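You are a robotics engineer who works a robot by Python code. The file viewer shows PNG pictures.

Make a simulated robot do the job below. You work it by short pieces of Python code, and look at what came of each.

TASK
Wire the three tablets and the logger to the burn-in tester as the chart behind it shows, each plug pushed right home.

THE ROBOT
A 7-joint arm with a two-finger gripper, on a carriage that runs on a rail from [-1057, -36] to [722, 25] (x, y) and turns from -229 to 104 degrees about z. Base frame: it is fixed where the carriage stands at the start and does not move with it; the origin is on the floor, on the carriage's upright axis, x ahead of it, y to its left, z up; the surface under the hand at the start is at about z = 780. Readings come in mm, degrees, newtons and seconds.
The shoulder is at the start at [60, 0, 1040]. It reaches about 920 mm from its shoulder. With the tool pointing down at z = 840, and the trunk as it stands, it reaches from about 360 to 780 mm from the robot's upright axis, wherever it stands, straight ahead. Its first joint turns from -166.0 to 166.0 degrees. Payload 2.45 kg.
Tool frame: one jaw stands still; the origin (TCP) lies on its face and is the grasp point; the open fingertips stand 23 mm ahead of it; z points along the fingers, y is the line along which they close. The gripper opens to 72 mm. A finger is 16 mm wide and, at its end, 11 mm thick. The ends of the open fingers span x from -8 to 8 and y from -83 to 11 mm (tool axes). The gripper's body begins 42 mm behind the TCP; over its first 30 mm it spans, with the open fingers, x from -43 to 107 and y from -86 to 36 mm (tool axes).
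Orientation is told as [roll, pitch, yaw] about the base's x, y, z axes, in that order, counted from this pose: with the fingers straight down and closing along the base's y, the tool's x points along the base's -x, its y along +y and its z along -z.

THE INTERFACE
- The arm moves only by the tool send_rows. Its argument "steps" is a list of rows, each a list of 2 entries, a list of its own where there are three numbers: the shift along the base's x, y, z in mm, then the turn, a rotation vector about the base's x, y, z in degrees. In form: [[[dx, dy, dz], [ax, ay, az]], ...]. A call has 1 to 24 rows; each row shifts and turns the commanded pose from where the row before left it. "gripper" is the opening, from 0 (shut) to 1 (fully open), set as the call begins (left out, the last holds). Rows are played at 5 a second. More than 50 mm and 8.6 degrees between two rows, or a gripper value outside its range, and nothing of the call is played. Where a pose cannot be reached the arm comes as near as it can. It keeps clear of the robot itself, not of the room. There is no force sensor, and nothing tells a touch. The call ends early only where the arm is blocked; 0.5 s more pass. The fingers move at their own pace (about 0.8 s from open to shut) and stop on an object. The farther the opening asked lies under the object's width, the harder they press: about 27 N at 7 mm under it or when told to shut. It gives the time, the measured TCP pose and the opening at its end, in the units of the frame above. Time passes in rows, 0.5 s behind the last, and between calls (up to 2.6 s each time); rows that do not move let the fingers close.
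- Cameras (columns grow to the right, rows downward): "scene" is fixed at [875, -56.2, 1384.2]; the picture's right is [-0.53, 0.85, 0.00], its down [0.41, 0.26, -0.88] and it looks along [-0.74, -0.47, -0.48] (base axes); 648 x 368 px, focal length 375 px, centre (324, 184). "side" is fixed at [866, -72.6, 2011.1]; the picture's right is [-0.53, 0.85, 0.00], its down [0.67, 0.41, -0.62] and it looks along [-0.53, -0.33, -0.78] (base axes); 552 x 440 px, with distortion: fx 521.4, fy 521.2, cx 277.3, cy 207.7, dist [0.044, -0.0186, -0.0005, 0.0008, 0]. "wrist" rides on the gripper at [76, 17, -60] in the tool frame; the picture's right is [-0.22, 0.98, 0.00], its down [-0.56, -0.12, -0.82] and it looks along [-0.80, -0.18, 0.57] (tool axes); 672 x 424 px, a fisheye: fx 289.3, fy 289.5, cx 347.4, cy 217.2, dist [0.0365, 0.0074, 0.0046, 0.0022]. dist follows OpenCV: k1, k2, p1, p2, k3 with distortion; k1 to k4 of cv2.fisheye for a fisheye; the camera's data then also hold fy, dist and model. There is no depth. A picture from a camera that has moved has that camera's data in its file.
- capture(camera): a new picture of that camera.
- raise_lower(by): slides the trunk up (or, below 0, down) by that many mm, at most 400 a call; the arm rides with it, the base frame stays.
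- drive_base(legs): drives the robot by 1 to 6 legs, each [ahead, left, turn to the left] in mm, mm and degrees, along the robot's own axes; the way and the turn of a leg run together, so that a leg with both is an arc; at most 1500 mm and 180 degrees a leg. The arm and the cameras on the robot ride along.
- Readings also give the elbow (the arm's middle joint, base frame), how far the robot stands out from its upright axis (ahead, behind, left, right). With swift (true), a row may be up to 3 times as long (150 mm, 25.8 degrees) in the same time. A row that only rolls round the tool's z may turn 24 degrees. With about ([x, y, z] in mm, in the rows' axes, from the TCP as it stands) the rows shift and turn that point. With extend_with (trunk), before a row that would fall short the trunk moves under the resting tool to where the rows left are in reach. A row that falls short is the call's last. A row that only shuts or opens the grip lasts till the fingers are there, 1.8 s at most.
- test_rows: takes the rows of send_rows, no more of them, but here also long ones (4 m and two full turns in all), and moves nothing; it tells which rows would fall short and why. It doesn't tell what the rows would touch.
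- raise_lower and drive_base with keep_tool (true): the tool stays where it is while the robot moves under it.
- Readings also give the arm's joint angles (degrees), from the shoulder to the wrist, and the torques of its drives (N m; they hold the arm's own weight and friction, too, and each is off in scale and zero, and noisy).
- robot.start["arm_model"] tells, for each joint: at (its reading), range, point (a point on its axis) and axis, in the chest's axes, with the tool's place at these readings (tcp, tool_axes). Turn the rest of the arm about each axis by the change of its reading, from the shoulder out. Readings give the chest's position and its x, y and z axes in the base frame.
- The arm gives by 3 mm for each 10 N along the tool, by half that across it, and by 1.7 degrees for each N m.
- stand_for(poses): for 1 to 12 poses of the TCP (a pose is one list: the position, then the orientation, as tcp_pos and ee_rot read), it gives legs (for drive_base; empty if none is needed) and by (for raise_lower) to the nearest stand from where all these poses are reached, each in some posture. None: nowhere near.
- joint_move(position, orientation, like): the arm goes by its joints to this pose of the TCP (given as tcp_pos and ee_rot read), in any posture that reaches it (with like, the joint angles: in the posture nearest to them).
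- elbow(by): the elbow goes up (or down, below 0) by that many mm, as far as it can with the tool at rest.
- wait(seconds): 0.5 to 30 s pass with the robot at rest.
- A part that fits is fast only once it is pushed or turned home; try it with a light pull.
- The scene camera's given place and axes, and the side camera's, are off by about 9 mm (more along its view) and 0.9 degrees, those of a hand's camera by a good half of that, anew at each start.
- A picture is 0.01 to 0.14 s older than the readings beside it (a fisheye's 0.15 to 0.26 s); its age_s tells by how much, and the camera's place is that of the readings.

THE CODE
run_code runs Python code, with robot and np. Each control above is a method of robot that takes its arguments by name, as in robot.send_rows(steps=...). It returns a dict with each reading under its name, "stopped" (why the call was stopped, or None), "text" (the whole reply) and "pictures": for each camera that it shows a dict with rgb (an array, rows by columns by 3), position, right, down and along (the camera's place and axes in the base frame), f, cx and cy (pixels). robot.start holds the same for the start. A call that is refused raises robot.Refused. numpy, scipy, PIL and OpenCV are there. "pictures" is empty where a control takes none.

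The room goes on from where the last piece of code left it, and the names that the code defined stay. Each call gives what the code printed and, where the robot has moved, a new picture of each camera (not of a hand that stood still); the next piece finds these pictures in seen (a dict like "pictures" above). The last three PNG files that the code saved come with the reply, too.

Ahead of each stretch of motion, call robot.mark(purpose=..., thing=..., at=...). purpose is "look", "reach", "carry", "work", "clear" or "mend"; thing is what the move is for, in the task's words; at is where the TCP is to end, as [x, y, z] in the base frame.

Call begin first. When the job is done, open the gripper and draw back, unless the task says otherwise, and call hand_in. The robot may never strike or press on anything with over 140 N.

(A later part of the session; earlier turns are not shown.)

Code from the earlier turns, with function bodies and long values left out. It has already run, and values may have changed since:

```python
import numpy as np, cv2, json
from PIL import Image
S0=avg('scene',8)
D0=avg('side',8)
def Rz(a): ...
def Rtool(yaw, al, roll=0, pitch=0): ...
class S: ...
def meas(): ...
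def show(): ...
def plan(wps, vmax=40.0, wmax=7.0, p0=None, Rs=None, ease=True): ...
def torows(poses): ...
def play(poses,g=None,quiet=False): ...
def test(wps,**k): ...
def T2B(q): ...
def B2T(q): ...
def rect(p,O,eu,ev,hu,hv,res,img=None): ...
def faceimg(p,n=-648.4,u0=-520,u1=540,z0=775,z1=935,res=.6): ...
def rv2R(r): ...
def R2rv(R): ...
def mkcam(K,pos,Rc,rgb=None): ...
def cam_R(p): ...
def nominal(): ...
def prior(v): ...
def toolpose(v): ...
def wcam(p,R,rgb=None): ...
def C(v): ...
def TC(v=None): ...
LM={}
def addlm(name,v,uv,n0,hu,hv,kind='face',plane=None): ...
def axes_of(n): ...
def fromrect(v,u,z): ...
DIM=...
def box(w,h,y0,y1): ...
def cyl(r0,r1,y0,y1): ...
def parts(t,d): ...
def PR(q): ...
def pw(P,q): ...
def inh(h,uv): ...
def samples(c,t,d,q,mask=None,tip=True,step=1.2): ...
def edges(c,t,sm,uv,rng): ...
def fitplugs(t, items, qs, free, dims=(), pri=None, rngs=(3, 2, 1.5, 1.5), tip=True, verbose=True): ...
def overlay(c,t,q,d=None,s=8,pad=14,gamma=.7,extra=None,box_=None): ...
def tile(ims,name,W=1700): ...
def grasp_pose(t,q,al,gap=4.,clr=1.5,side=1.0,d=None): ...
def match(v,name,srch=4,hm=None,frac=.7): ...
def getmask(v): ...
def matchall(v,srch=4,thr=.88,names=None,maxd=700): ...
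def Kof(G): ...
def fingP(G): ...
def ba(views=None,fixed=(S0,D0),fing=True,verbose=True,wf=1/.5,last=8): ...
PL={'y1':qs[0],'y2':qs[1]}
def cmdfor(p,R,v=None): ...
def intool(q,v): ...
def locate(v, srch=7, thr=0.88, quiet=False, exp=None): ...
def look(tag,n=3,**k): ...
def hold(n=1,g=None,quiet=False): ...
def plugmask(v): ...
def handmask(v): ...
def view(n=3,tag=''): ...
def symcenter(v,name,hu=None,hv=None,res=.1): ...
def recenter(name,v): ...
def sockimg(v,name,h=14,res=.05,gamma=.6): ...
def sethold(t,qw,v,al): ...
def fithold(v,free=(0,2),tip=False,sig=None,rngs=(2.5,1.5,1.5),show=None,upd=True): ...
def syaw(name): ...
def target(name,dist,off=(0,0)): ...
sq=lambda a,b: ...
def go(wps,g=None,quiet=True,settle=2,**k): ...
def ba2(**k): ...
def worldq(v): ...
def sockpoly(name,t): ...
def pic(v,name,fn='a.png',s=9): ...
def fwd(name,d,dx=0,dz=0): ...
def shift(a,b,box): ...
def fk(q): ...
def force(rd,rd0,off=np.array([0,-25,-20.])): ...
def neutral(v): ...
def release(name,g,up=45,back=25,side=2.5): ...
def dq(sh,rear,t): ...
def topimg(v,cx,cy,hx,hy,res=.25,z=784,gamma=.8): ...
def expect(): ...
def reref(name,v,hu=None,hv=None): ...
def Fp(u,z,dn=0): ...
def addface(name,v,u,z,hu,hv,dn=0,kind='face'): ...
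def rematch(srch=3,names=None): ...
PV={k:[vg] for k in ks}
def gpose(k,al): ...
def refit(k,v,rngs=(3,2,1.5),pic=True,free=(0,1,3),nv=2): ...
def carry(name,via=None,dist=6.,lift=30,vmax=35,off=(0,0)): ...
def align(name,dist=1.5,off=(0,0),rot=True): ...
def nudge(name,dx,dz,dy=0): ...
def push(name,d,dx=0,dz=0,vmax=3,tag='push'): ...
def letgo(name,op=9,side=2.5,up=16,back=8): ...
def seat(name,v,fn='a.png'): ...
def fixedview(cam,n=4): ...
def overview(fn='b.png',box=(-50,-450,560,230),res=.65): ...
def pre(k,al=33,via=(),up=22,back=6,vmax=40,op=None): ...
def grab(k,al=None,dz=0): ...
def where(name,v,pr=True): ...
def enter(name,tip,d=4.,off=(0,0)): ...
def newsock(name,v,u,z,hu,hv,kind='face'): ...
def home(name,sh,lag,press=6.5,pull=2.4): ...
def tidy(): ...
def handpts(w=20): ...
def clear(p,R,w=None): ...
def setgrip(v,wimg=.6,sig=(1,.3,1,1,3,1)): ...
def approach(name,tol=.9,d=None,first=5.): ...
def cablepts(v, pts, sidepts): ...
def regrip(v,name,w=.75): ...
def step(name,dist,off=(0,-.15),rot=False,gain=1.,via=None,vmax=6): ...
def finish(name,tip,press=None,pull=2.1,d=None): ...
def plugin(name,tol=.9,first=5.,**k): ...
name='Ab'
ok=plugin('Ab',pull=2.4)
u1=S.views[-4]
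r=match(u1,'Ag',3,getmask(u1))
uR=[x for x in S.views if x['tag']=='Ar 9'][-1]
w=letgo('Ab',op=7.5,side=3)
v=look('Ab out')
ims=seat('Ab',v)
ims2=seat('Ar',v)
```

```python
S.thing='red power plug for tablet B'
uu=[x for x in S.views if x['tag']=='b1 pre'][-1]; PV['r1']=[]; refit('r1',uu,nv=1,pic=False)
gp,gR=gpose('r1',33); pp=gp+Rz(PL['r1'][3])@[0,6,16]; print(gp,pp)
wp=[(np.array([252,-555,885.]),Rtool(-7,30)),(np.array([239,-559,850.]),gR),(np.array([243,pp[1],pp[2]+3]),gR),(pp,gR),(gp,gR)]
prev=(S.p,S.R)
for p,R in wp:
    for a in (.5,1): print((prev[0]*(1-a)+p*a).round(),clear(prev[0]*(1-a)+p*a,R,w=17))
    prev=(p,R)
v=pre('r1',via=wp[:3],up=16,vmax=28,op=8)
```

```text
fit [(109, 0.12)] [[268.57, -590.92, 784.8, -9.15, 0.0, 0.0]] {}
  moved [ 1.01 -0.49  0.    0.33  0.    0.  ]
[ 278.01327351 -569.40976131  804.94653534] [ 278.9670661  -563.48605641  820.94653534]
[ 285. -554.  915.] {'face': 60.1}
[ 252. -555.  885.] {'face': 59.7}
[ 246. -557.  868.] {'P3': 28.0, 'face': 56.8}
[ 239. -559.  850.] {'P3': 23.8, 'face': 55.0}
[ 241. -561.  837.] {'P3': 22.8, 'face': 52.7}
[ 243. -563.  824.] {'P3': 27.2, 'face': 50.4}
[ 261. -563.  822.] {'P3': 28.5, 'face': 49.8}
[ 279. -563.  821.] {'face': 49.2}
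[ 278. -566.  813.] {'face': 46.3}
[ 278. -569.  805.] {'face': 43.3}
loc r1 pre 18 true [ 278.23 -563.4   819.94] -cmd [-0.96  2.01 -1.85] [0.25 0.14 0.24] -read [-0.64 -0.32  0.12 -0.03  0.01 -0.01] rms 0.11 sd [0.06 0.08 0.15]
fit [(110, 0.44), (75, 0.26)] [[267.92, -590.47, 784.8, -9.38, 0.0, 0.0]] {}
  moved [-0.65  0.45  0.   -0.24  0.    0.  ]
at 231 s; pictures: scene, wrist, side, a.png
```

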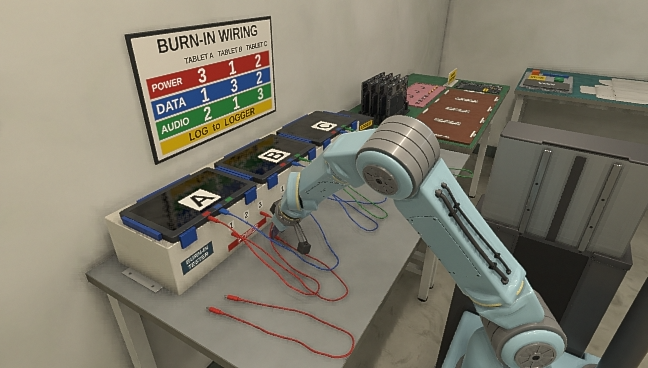

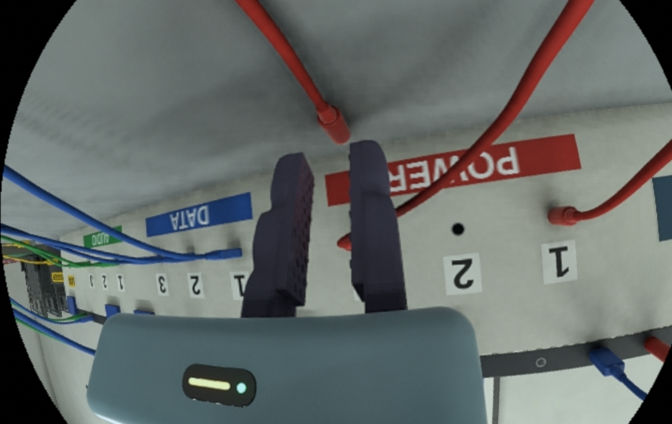

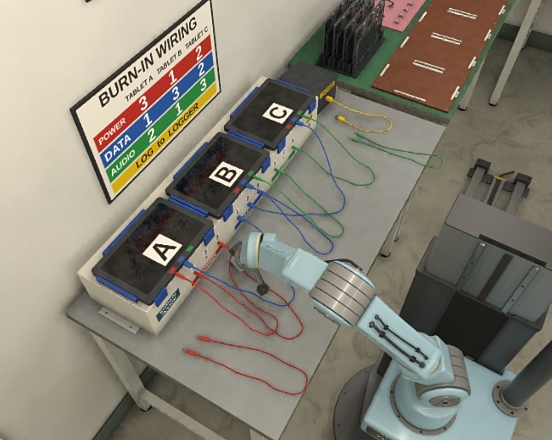

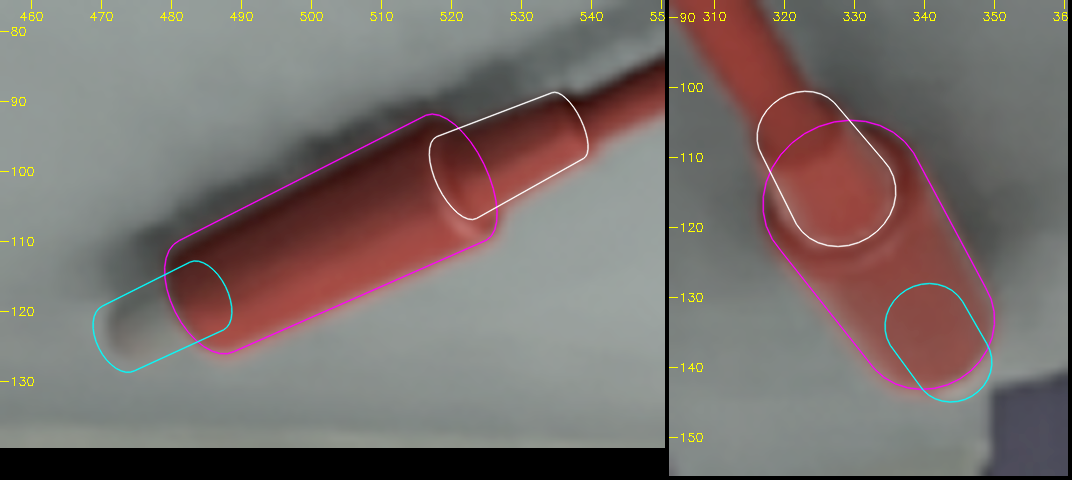

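```python
PV['r1'].pop(); refit('r1',v,free=(0,1,2,3),pic=False)
q=PL['r1']; assert abs(q[0]-267.7)<1 and abs(q[1]+590.5)<1 and abs(q[2]-784.8)<.8
e=grab('r1',dz=-.2)
assert e[2]<1.3 and 7.2<S.rd['grip_width']<10
S.tmouth=S.rd['time_s']+.1
name='Br'; p,R=cmdfor(*target(name,DIM['R']['Lt']+9)); print(p,clear(p,R,w=9),clear(p+[0,-18,0],R,w=9),clear(p+[3,-18,0],R,w=18))
v=carry(name,dist=9,via=[(S.p+[-4,1,13],S.R),(np.array([242,-562,835.]),S.R),(np.array([222,-562,900.]),Rtool(-3,33)),(p+[22,20,2],R),(p+[2,9,0],R)])
regrip(v,name,.9); where(name,v); pic(v,name)
```

```text
fit [(110, 0.12), (74, 0.16)] [[267.94, -590.28, 785.06, -9.36, 0.0, 0.0]] {}
  moved [0.02 0.18 0.26 0.03 0.   0.  ]
t 233.7 tcp [ 278.3 -568.5  807.5] dev [-0.12  2.32  0.64] [0.45 0.11 0.1 ] w 7.9 stop None q [61.0, 35.6, -40.4, 108.1, 56.5, 21.6, -50.6] tq [-1.36, -16.53, -4.73, -6.79, 0.01, -0.49, -0.09]
  tcp-goal [ 0.02 -1.07  1.62] n 19
held [ -4.3  -21.74 -21.51   0.    -0.17   0.  ] [ 0.12 -0.17 -0.06]
fit [(47, 0.17)] [[-4.34, -21.74, -21.23, 0.0, -0.05, 0.0]] {}
Traceback (most recent call last):
  File "code120", line 4, in <module>
    assert e[2]<1.3 and 7.2<S.rd['grip_width']<10
           ^^^^^^^^^^^^^^^^^^^^^^^^^^^^^^^^^^^^^^
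AssertionError
at 234 s; pictures: scene, wrist, side, a.png
```

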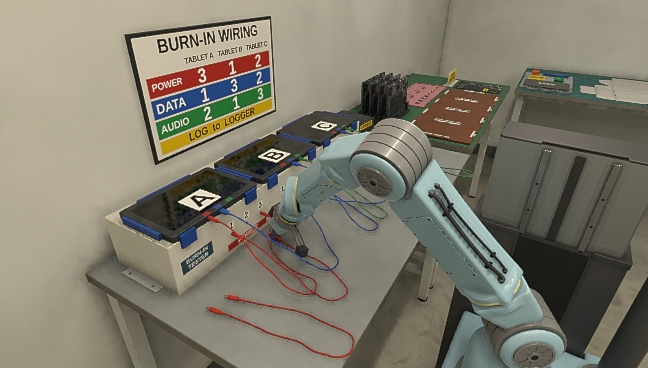

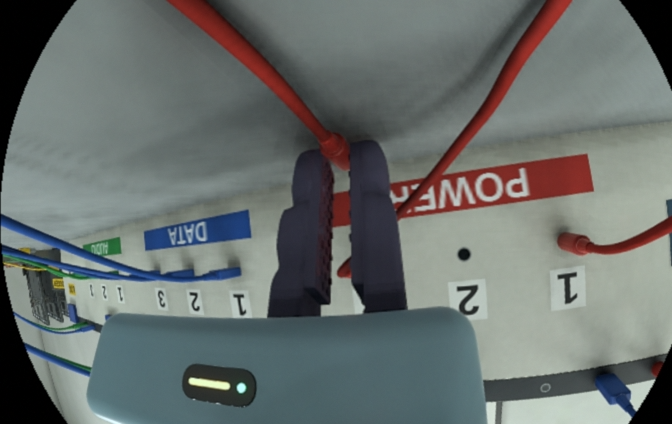

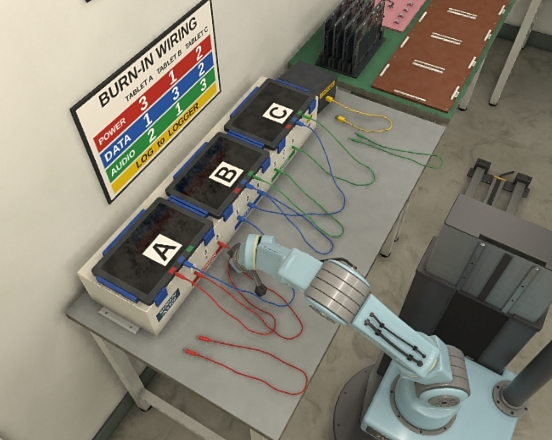

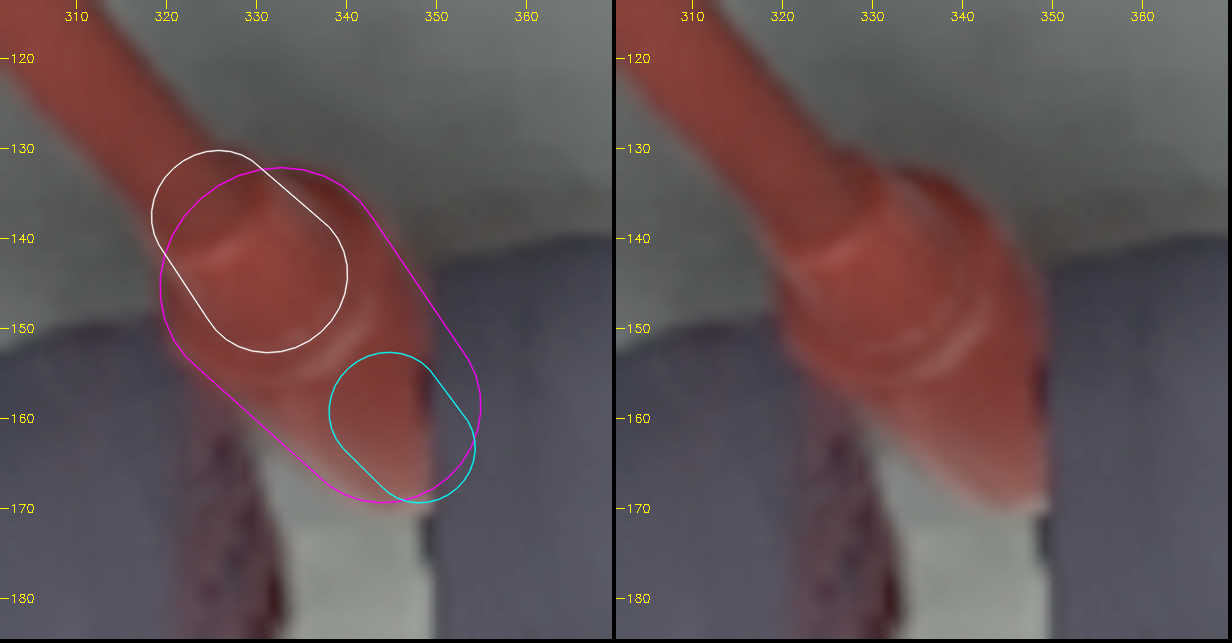

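```python
S.tmouth=S.rd['time_s']+.1
name='Br'; p,R=cmdfor(*target(name,DIM['R']['Lt']+9)); print(p,clear(p,R,w=9),clear(p+[0,-18,0],R,w=9),clear(p+[3,-18,0],R,w=18))
v=carry(name,dist=9,via=[(S.p+[-4,1,13],S.R),(np.array([242,-562,835.]),S.R),(np.array([222,-562,900.]),Rtool(-3,33)),(p+[22,20,2],R),(p+[2,9,0],R)])
regrip(v,name,.9); where(name,v); pic(v,name)
```

```text
[ 144.3264883  -600.44779906  939.95174535] {'Bb': 15.6, 'face': 18.4} {'Bb': 15.0, 'face': 0.5} {'Bb': 9.0, 'face': 0.4}
t 236.0 tcp [ 145.8 -600.2  938.6] dev [ 1.47  0.25 -1.35] [0.12 0.17 0.16] w 7.9 stop None q [80.1, 31.9, -41.2, 86.7, 35.2, 53.0, -65.8] tq [-1.13, -17.54, -4.67, -8.31, 0.37, -0.55, 0.01]
loc Br 9 20 true [ 145.05 -599.06  938.06] -cmd [ 0.72  1.39 -1.89] [0.08 0.15 0.25] -read [-0.76  1.13  0.41 -0.05 -0.01  0.03] rms 0.07 sd [0.06 0.05 0.05]
fit [(47, 0.1)] [[-4.32, -21.74, -20.95, 0.0, -0.73, 0.0]] {}
   tip [ 1.93  9.26 -1.11] shoulder [ 1.91 18.56 -1.18] yaw,pitch,roll [ 0.12 -0.45 -0.1 ]
at 236 s; pictures: scene, wrist, side, a.png
```

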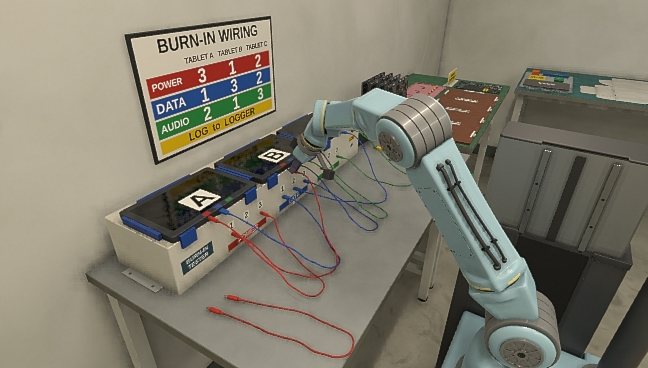

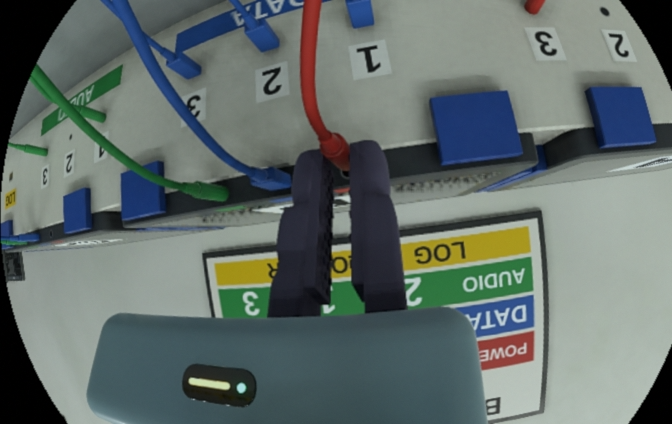

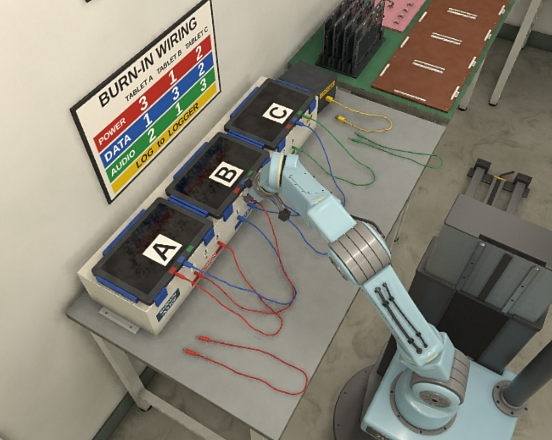

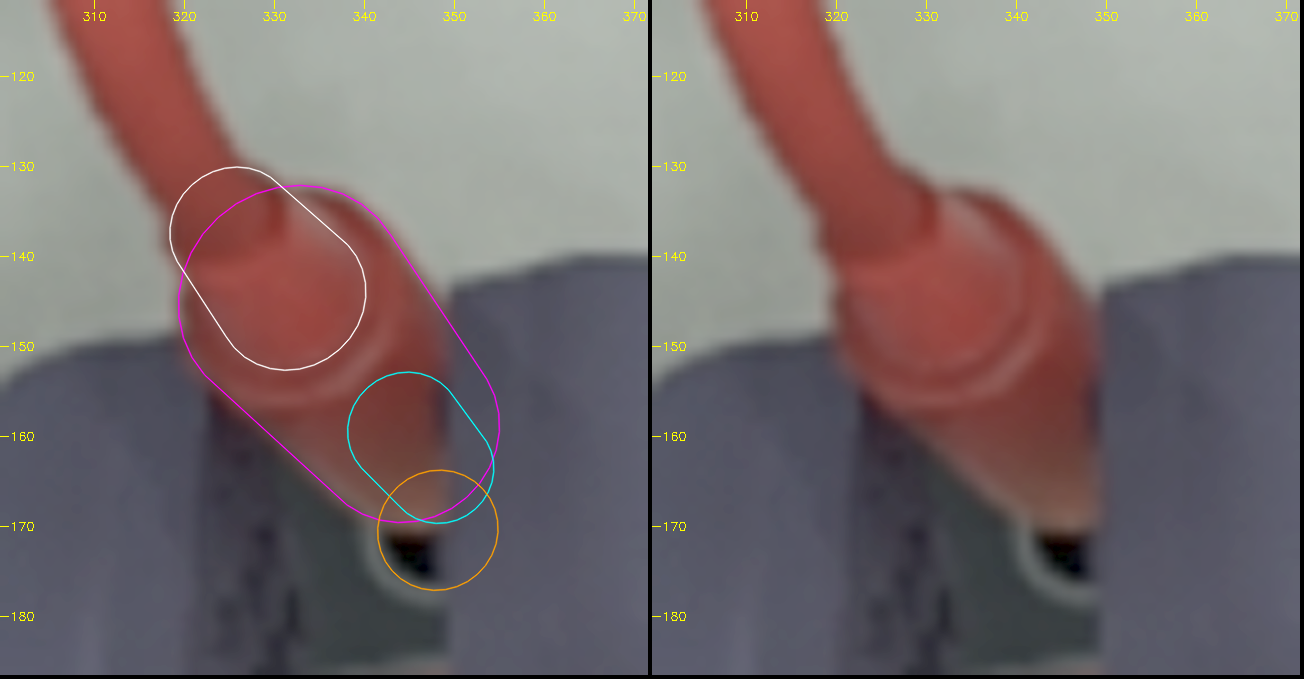

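```python
ok=plugin('Br'); print(ok)
```

```text
step 5.0 bias [ 0.31  1.25 -1.33] n 18
fit [(47, 0.13)] [[-4.31, -21.74, -20.88, 0.0, -0.88, 0.0]] {}
   tip [-0.69  4.9   0.67] shoulder [-0.62 14.2   0.65] yaw,pitch,roll [-0.41 -0.12  0.16]
step 1.8 bias [-0.09  0.88 -1.44] n 17
fit [(47, 0.09)] [[-4.31, -21.74, -20.88, 0.0, -0.89, 0.0]] {}
   tip [-0.4   1.44 -0.07] shoulder [-0.34 10.74 -0.1 ] yaw,pitch,roll [-0.41 -0.18  0.15]
in lag [-0.45  1.26  0.15] F [-0.7 -5.7  2.8]
   tip [-0.57 -3.09 -0.08] shoulder [-0.5   6.21 -0.05] yaw,pitch,roll [-0.44  0.23  0.16]
fit [(47, 0.13)] [[-4.33, -21.74, -20.91, 0.0, -0.89, 0.0]] {}
home lag [-1.02  7.22  1.57] F [ -3.6 -22.3   4.5] w 7.9
   tip [-0.64 -9.77  0.92] shoulder [-0.54 -0.48  1.09] yaw,pitch,roll [-0.6   1.01 -0.09]
   tab res {}
fit [(46, 0.16)] [[-4.46, -21.74, -21.58, 0.0, 1.09, 0.0]] {}
pull lag [-0.77 -0.31  0.53] F [1.7 5.9 0.9] w 7.9
   tip [-0.4  -8.55  0.7 ] shoulder [-0.34  0.75  0.62] yaw,pitch,roll [-0.38 -0.46  0.24]
SLIPPED
False
at 242 s; pictures: scene, wrist, side, a.png
```

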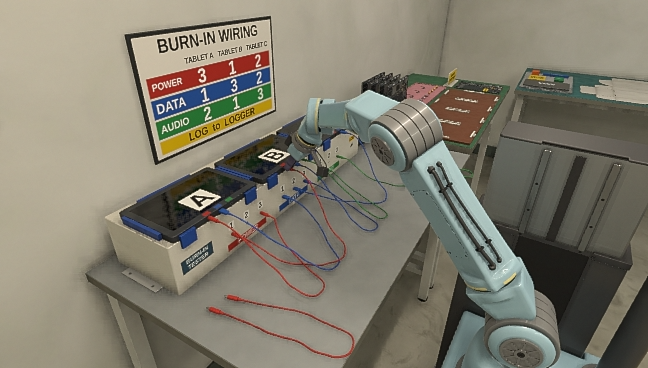

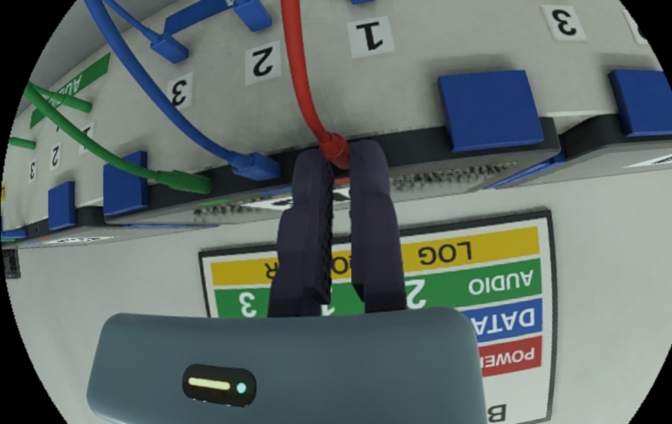

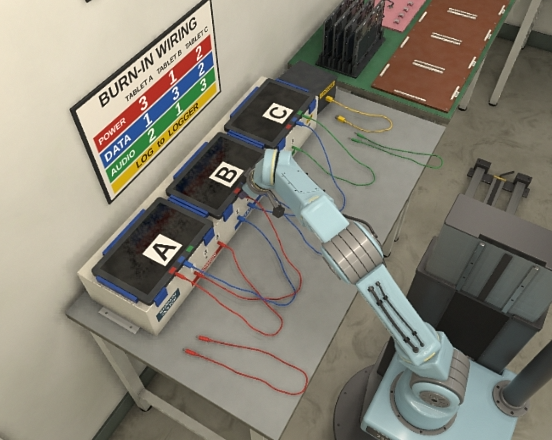

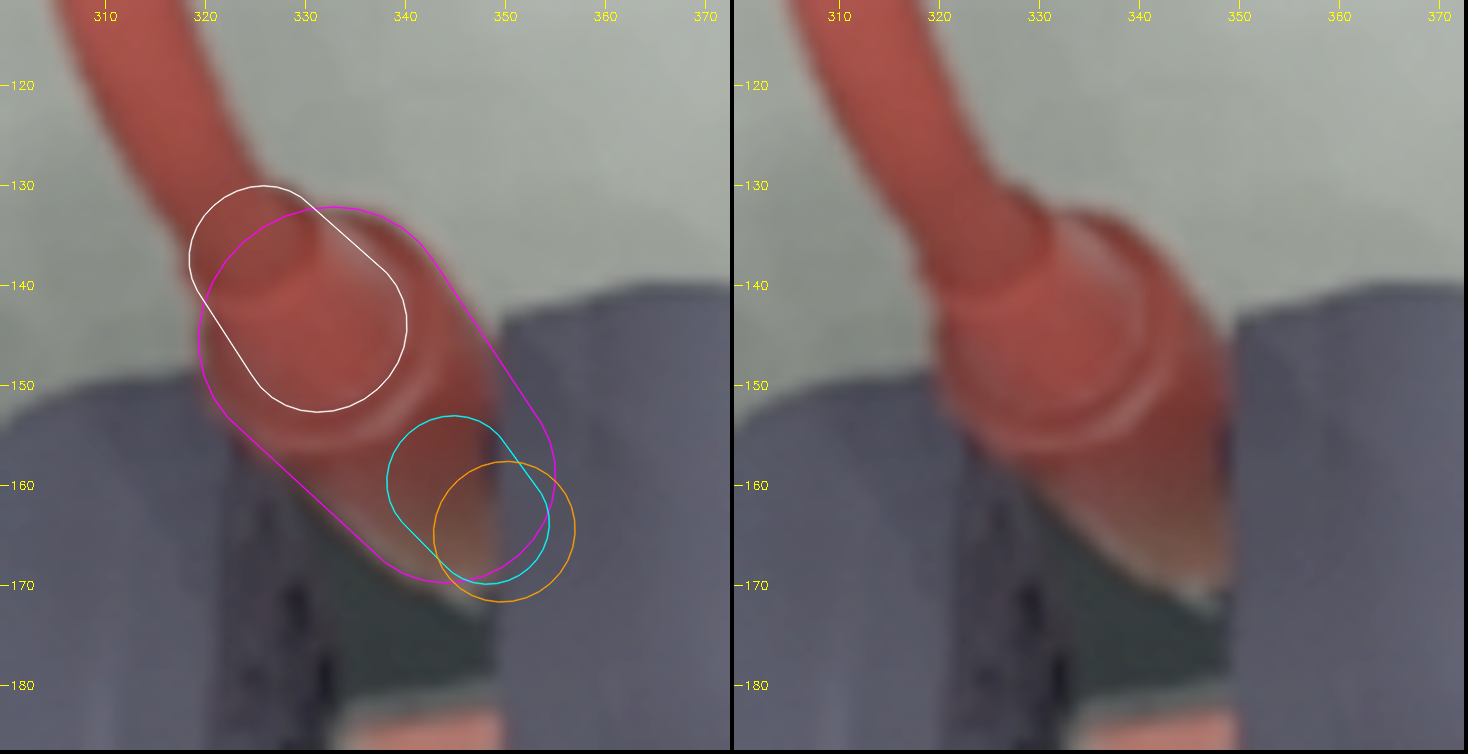

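```python
ims=[]
for u in S.views[-5:]:
    print(u['tag'],len(u['obs'])); a=seat('Bb',u,None); b=seat('Bg',u,None)
for u in S.views[-2:]:
    q=np.r_[LM['Br']['X'],syaw('Br'),0,0]
    ims+=list(overlay(C(u),'R',q,s=7,box_=(240,125,365,200)))
tile(ims,'a.png')
A=[faceimg(C(u),n=S.G['tabn'],u0=0,u1=230,res=.2) for u in S.views[-2:]]
print(A[0].shape); Image.fromarray(np.vstack([a[:300] for a in A])).save('b.png')
```

```text
Br 5 18
seat Bb [0.22 0.14 0.  ] yaw -0.0 n [57]
seat Bg [ 0.18 -0.56  0.  ] yaw 1.2 n [80]
Br 1.8 17
seat Bb [ 0.28 -0.07  0.  ] yaw 0.5 n [66]
seat Bg [ 0.28 -0.39  0.  ] yaw 1.2 n [82]
*Br in 14
seat Bb [0.28 0.02 0.  ] yaw -0.0 n [74]
seat Bg [ 0.38 -0.31  0.  ] yaw 1.5 n [87]
*Br home 12
seat Bb [-0.17 -1.05  0.  ] yaw 0.9 n [83]
seat Bg [-0.49 -1.18  0.  ] yaw 1.1 n [93]
*Br pull 13
seat Bb [0.21 1.02 0.  ] yaw -0.1 n [83]
seat Bg [0.5  0.87 0.  ] yaw 1.3 n [94]
(801, 1151, 3)
at 242 s; pictures: b.png
```

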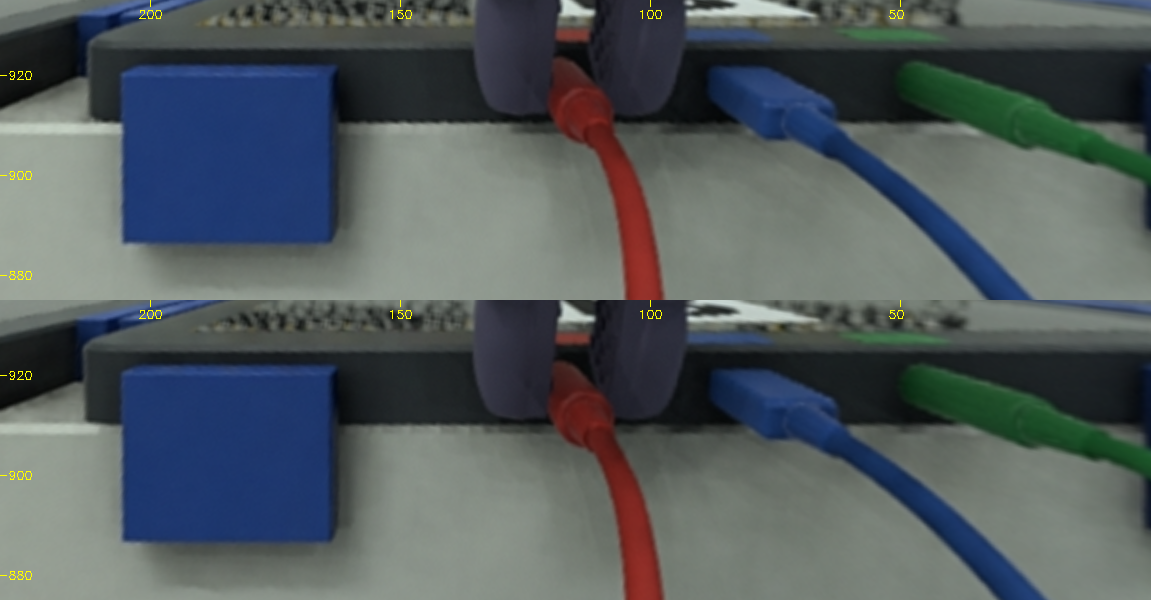

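```python
w=letgo('Br',op=9,side=3)
go(w+[(np.array([165,-582,975.]),Rtool(3,31)),(np.array([235,-555,965.]),Rtool(6,25))],vmax=35,settle=3); v=look('Br out'); ims=seat('Br',v); ims2=seat('Bb',v); ims3=seat('Bg',v); tile(list(ims)+list(ims2),'a.png')
overview(box=(350,-450,260,220),res=0.5)
```

```text
loc Br out 27 true [ 233.29 -553.69  965.09] -cmd [-1.71  1.31  0.09] [ 0.27  0.16 -0.13] -read [-0.49  0.15 -0.39  0.16  0.05  0.02] rms 0.29 sd [0.06 0.14 0.1 ]
seat Br [-1.01 -0.99  0.  ] yaw 1.8 n [59]
seat Bb [-0.39  0.01  0.  ] yaw -0.9 n [46]
seat Bg [-1.   -0.42  0.  ] yaw -1.2 n [53]
at 245 s; pictures: scene, wrist, side, a.png, b.png
```

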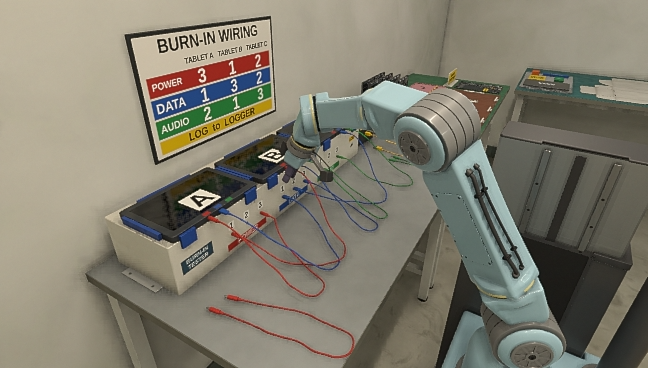

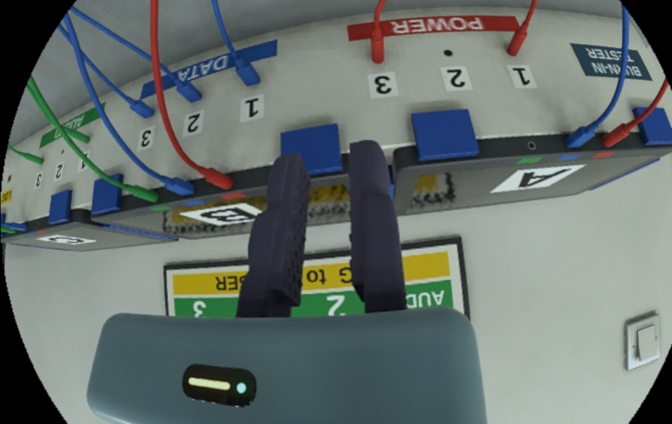

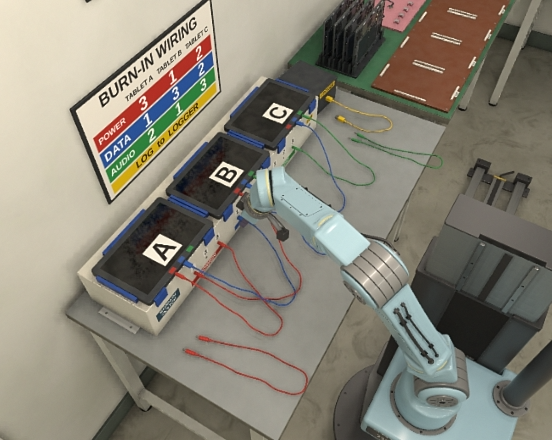

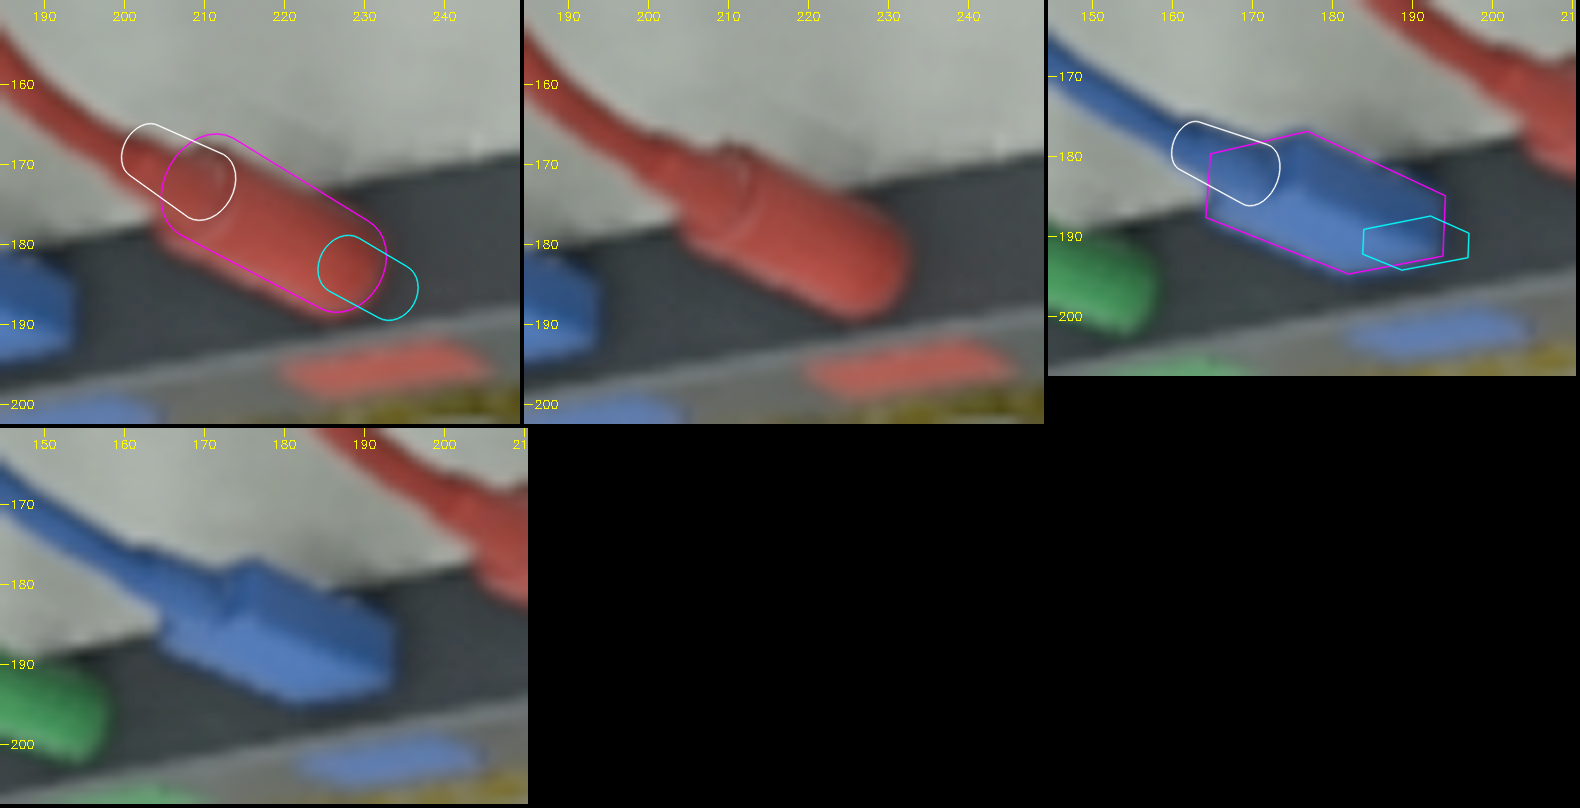

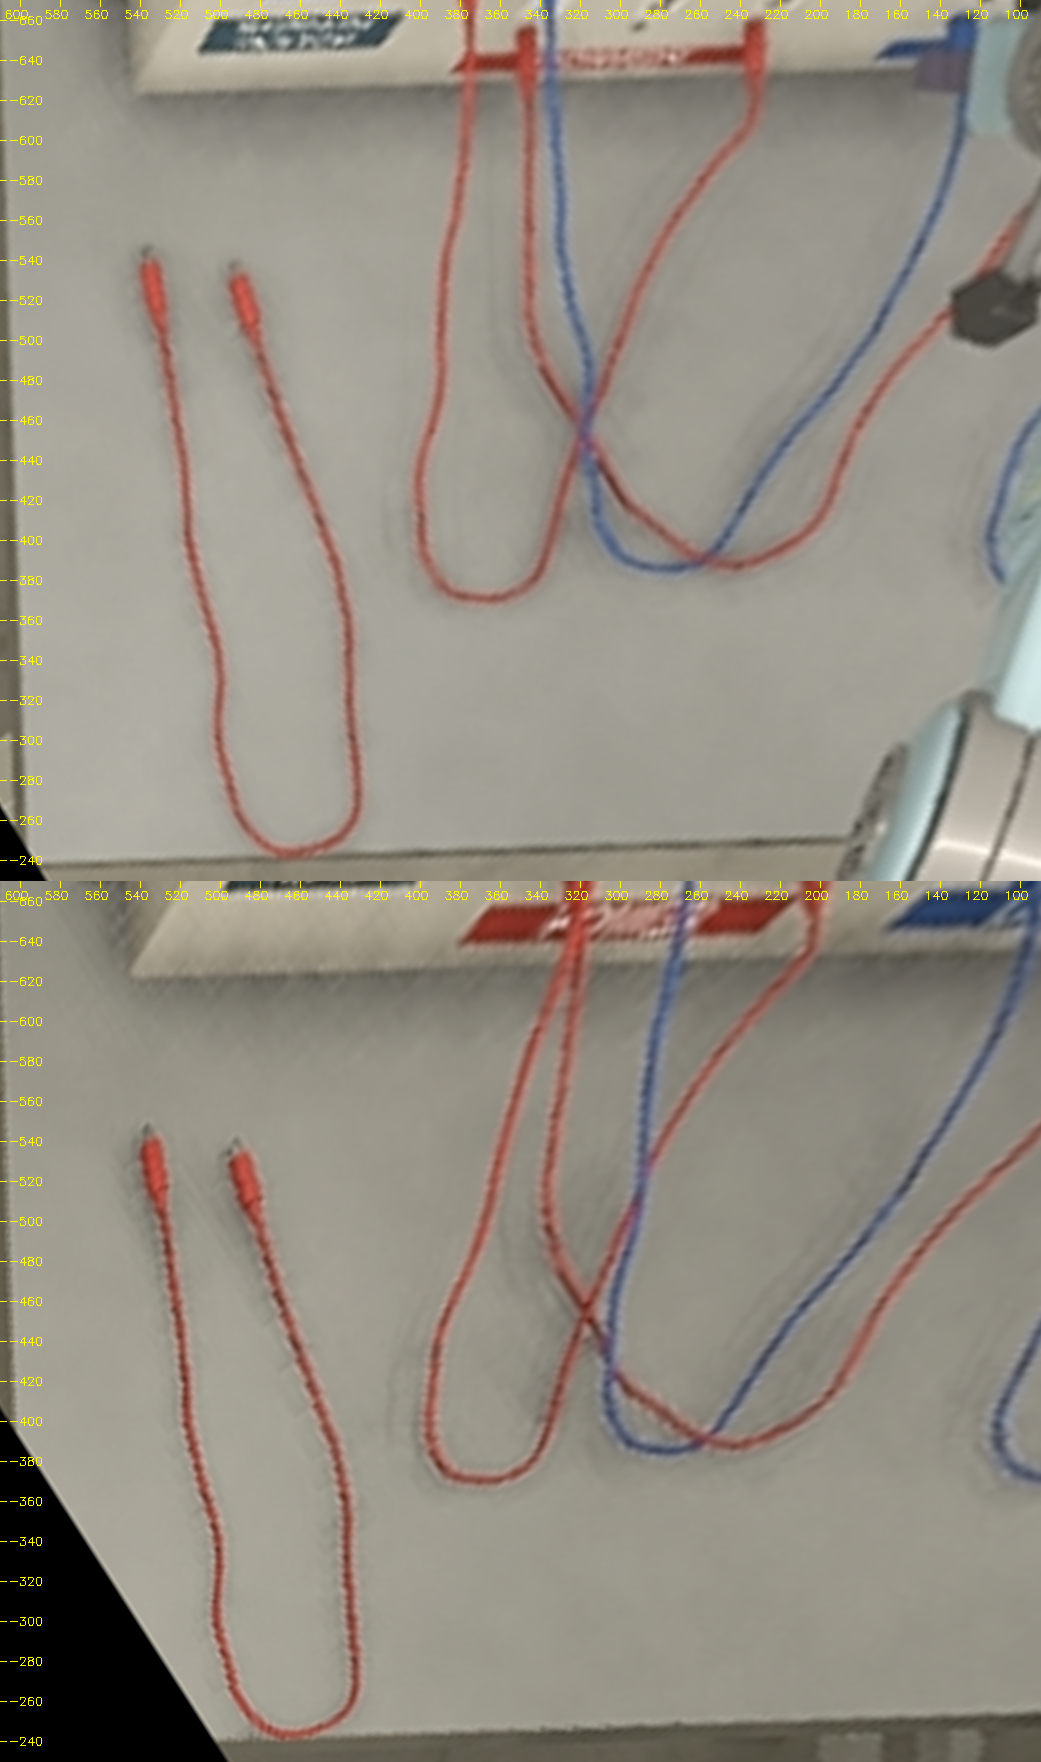

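```python
S.thing='red power plug for POWER 2'
PL['r5']=dq(np.array([493.,-531]),(487,-509),'R'); PV['r5']=[]; PV['r6']=[]
robot.mark(purpose='reach',thing=S.thing,at=[492,-508,805])
go([(np.array([420,-515,960.]),Rtool(10,22)),(np.array([500,-480,915.]),Rtool(13,20)),(np.array([505,-465,878.]),Rtool(14,20))],g=17/72,vmax=45,settle=3); show()
v=look('r5 look'); refit('r5',v,nv=1,pic=False); refit('r6',v,nv=1,pic=False)
tile([overlay(C(v),'R',PL[k],s=8,pad=12)[0] for k in ['r5','r6']],'a.png')
```

```text
t 247.1 tcp [ 503.9 -462.   878. ] dev [-1.1  3.   0. ] [-0.05  0.18  0.13] w 17.2 stop None q [28.6, 26.1, -48.1, 106.8, 17.1, 43.8, -25.8] tq [-0.81, -13.58, -4.07, -7.93, -0.12, -0.34, -0.06]
loc r5 look 12 true [ 504.03 -463.79  877.13] -cmd [-0.97  1.21 -0.87] [-0.13  0.23  0.13] -read [ 0.13 -0.37 -0.16 -0.12  0.05 -0.02] rms 0.08 sd [0.18 0.54 0.43]
fit [(69, 0.09)] [[491.76, -530.64, 784.8, 17.0, 0.0, 0.0]] {}
  moved [-1.24  0.36  0.    1.75  0.    0.  ]
fit [(60, 0.15)] [[535.88, -536.65, 785.3, 10.45, 0.0, 0.0]] {}
  moved [-1.12  1.35  0.    0.98  0.    0.  ]
at 247 s; pictures: scene, wrist, side, a.png
```

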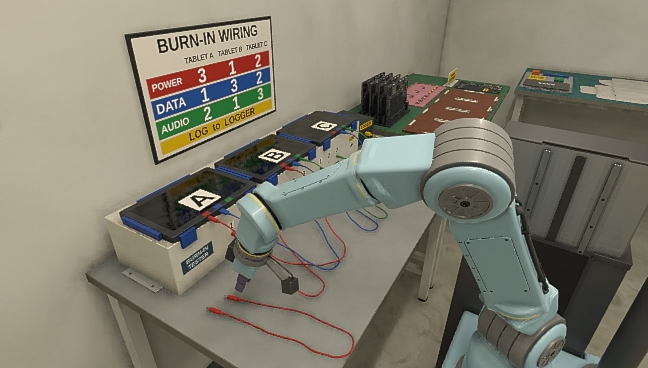

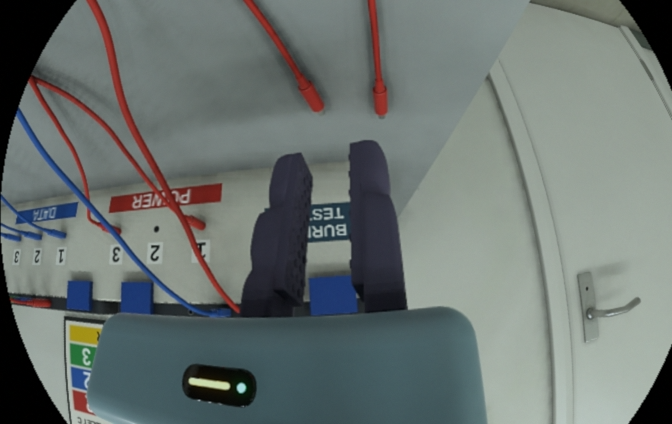

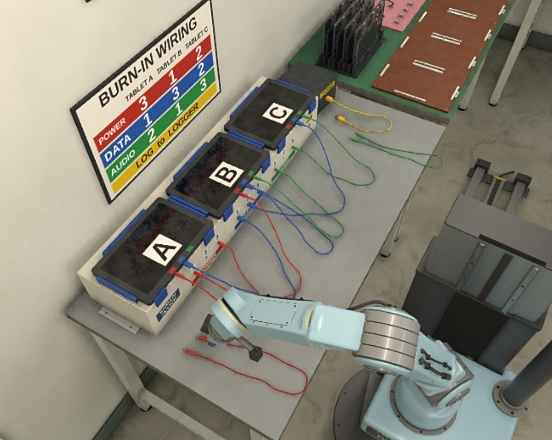

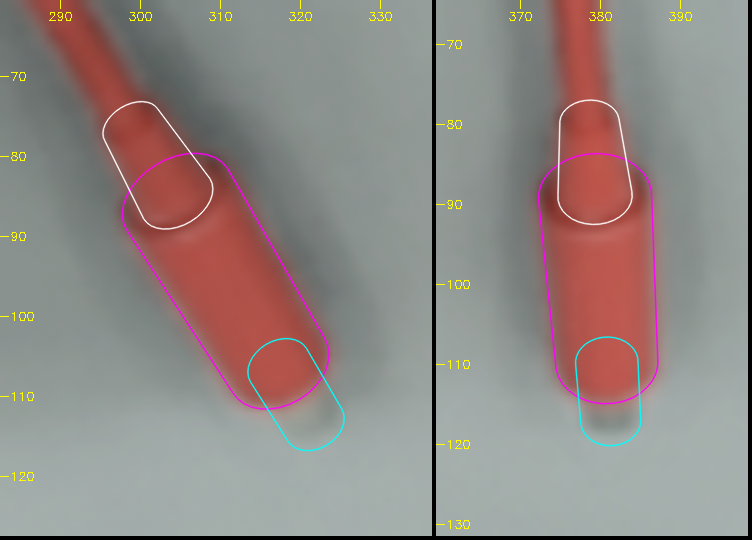

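```python
PL['r6'][2]=784.9; refit('r6',v,nv=1,pic=False); PV['r6']=[v]
uP=[x for x in S.views if x['tag']=='P3 out'][-1]
for nm,uu_ in (('BIc',483),('BId',460),('BIe',437)): addface(nm,uP,uu_,840,8,17)
rematch(3,names=['BIc','BId','BIe']); locate(v)
PV['r5']=[]; refit('r5',v,nv=1,pic=False)
v=pre('r5',op=8)
print(list(v['obs']))
qs,_=fitplugs('R',[(C(u),getmask(u),i) for u in PV['r5'] for i in (0,1)],[PL['r5'],PL['r6']],(0,1,2,3),tip=False,rngs=(4,3,2,1.5))
```

```text
fit [(59, 0.12)] [[536.02, -537.19, 784.9, 10.48, 0.0, 0.0]] {}
  moved [ 0.14 -0.54  0.    0.03  0.    0.  ]
loc r5 look 13 true [ 504.07 -463.61  877.17] -cmd [-0.93  1.39 -0.83] [-0.13  0.23  0.14] -read [ 0.17 -0.2  -0.12 -0.12  0.04 -0.  ] rms 0.08 sd [0.15 0.34 0.38]
fit [(69, 0.09)] [[491.83, -530.53, 784.8, 17.02, 0.0, 0.0]] {}
  moved [0.06 0.11 0.   0.02 0.   0.  ]
loc r5 pre 7 true [ 489.18 -501.54  828.67] -cmd [-0.81  1.17  0.89] [ 0.29 -0.06  0.01] -read [ 0.34 -0.04 -0.28 -0.06 -0.   -0.01] rms 0.08 sd [0.17 0.36 0.47]
fit [(69, 0.12), (79, 0.13)] [[491.88, -530.69, 784.8, 16.97, 0.0, 0.0]] {}
  moved [ 0.05 -0.16  0.   -0.04  0.    0.  ]
['dD1', 'dP3', 'P2', 'dP1', 'bP+', 'tP', 'BId']
fit [(69, 0.1), (59, 0.14), (80, 0.1), (70, 0.1)] [[491.83, -530.14, 785.11, 16.94, 0.0, 0.0], [536.06, -536.96, 785.02, 10.42, 0.0, 0.0]] {}
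at 249 s; pictures: scene, wrist, side, a.png
```

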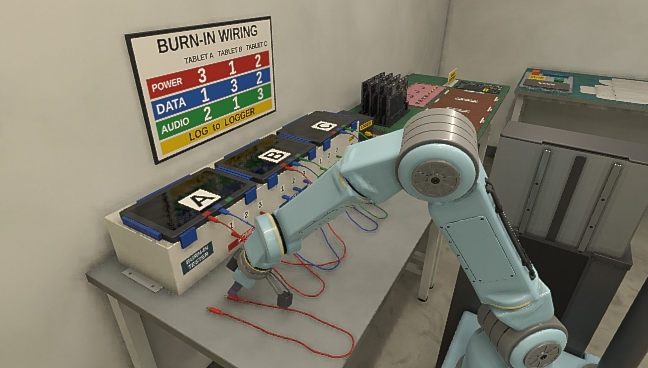

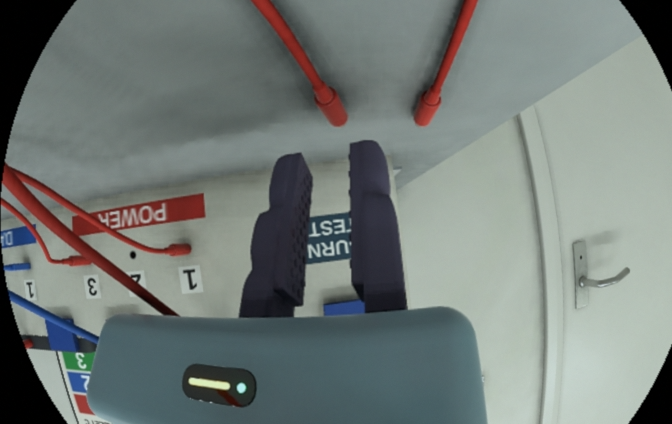

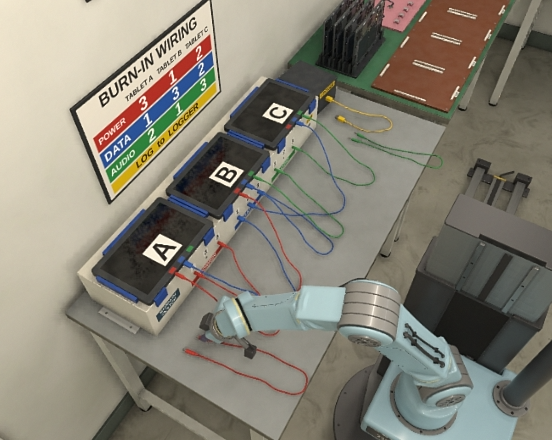

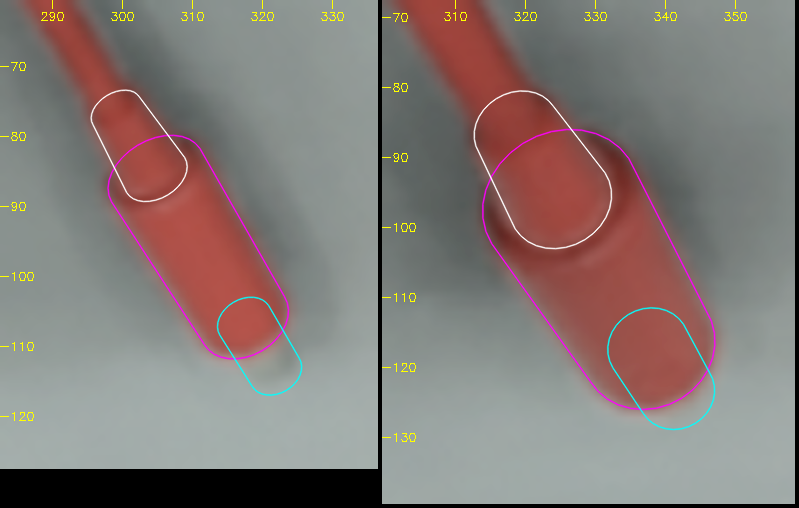

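```python
PL['r5']=(PL['r5']+qs[0])/2; PL['r6']=qs[1]
e=grab('r5',dz=-.3)
assert e[2]<1.9 and 7.2<S.rd['grip_width']<10
S.tmouth=S.rd['time_s']+.1
name='P2'; p,R=cmdfor(*target(name,DIM['R']['Lt']+9)); print(p,clear(p,R,w=9),clear(p+[0,-18,0],R,w=9),clear(p+[3,-18,0],R,w=18))
v=carry(name,dist=9,via=[(S.p+[2,2,16],S.R),(np.array([492,-497,900.]),Rtool(14,33)),(np.array([440,-505,950.]),Rtool(9,33)),(np.array([345,-535,948.]),Rtool(4,33)),(np.array([312,-560,905.]),R),(p+[-2,14,3],R)],vmax=42)
regrip(v,name,.9); where(name,v); pic(v,name)
```

```text
t 250.7 tcp [ 492.8 -507.7  804.2] dev [1.12 0.42 0.29] [-0.    0.2   0.04] w 8.0 stop None q [51.7, 28.7, -21.2, 113.7, 46.2, 10.2, -43.5] tq [-1.04, -15.86, -3.19, -6.7, -0.01, -0.57, -0.18]
  tcp-goal [ 1.11 -1.23 -0.23] n 6
held [ -4.3  -21.46 -19.71   0.     0.15   0.  ] [ 0.03  0.15 -0.32]
fit [(46, 0.17)] [[-4.23, -21.46, -19.24, 0.0, -0.5, 0.0]] {}
[ 316.40433284 -592.93951303  854.09465611] {'face': 20.2} {'face': 2.2} {'P3': 26.6, 'face': 2.1}
t 253.6 tcp [ 319.5 -590.   851.7] dev [ 3.1   2.94 -2.39] [0.16 0.02 0.27] w 8.0 stop None q [61.4, 32.5, -37.2, 101.2, 43.0, 29.2, -49.3] tq [-1.51, -16.97, -4.37, -6.87, 0.1, -0.58, -0.05]
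loc P2 9 18 true [ 318.26 -590.99  853.42] -cmd [ 1.86  1.95 -0.67] [0.05 0.06 0.24] -read [-1.38 -0.42  1.76 -0.09  0.01 -0.11] rms 0.06 sd [0.05 0.05 0.07]
fit [(45, 0.17)] [[-4.25, -21.46, -19.43, 0.0, -0.09, 0.0]] {}
   tip [ 1.53 10.55 -0.89] shoulder [ 1.49 19.85 -0.98] yaw,pitch,roll [ 0.25 -0.55 -0.13]
at 254 s; pictures: scene, wrist, side, a.png
```

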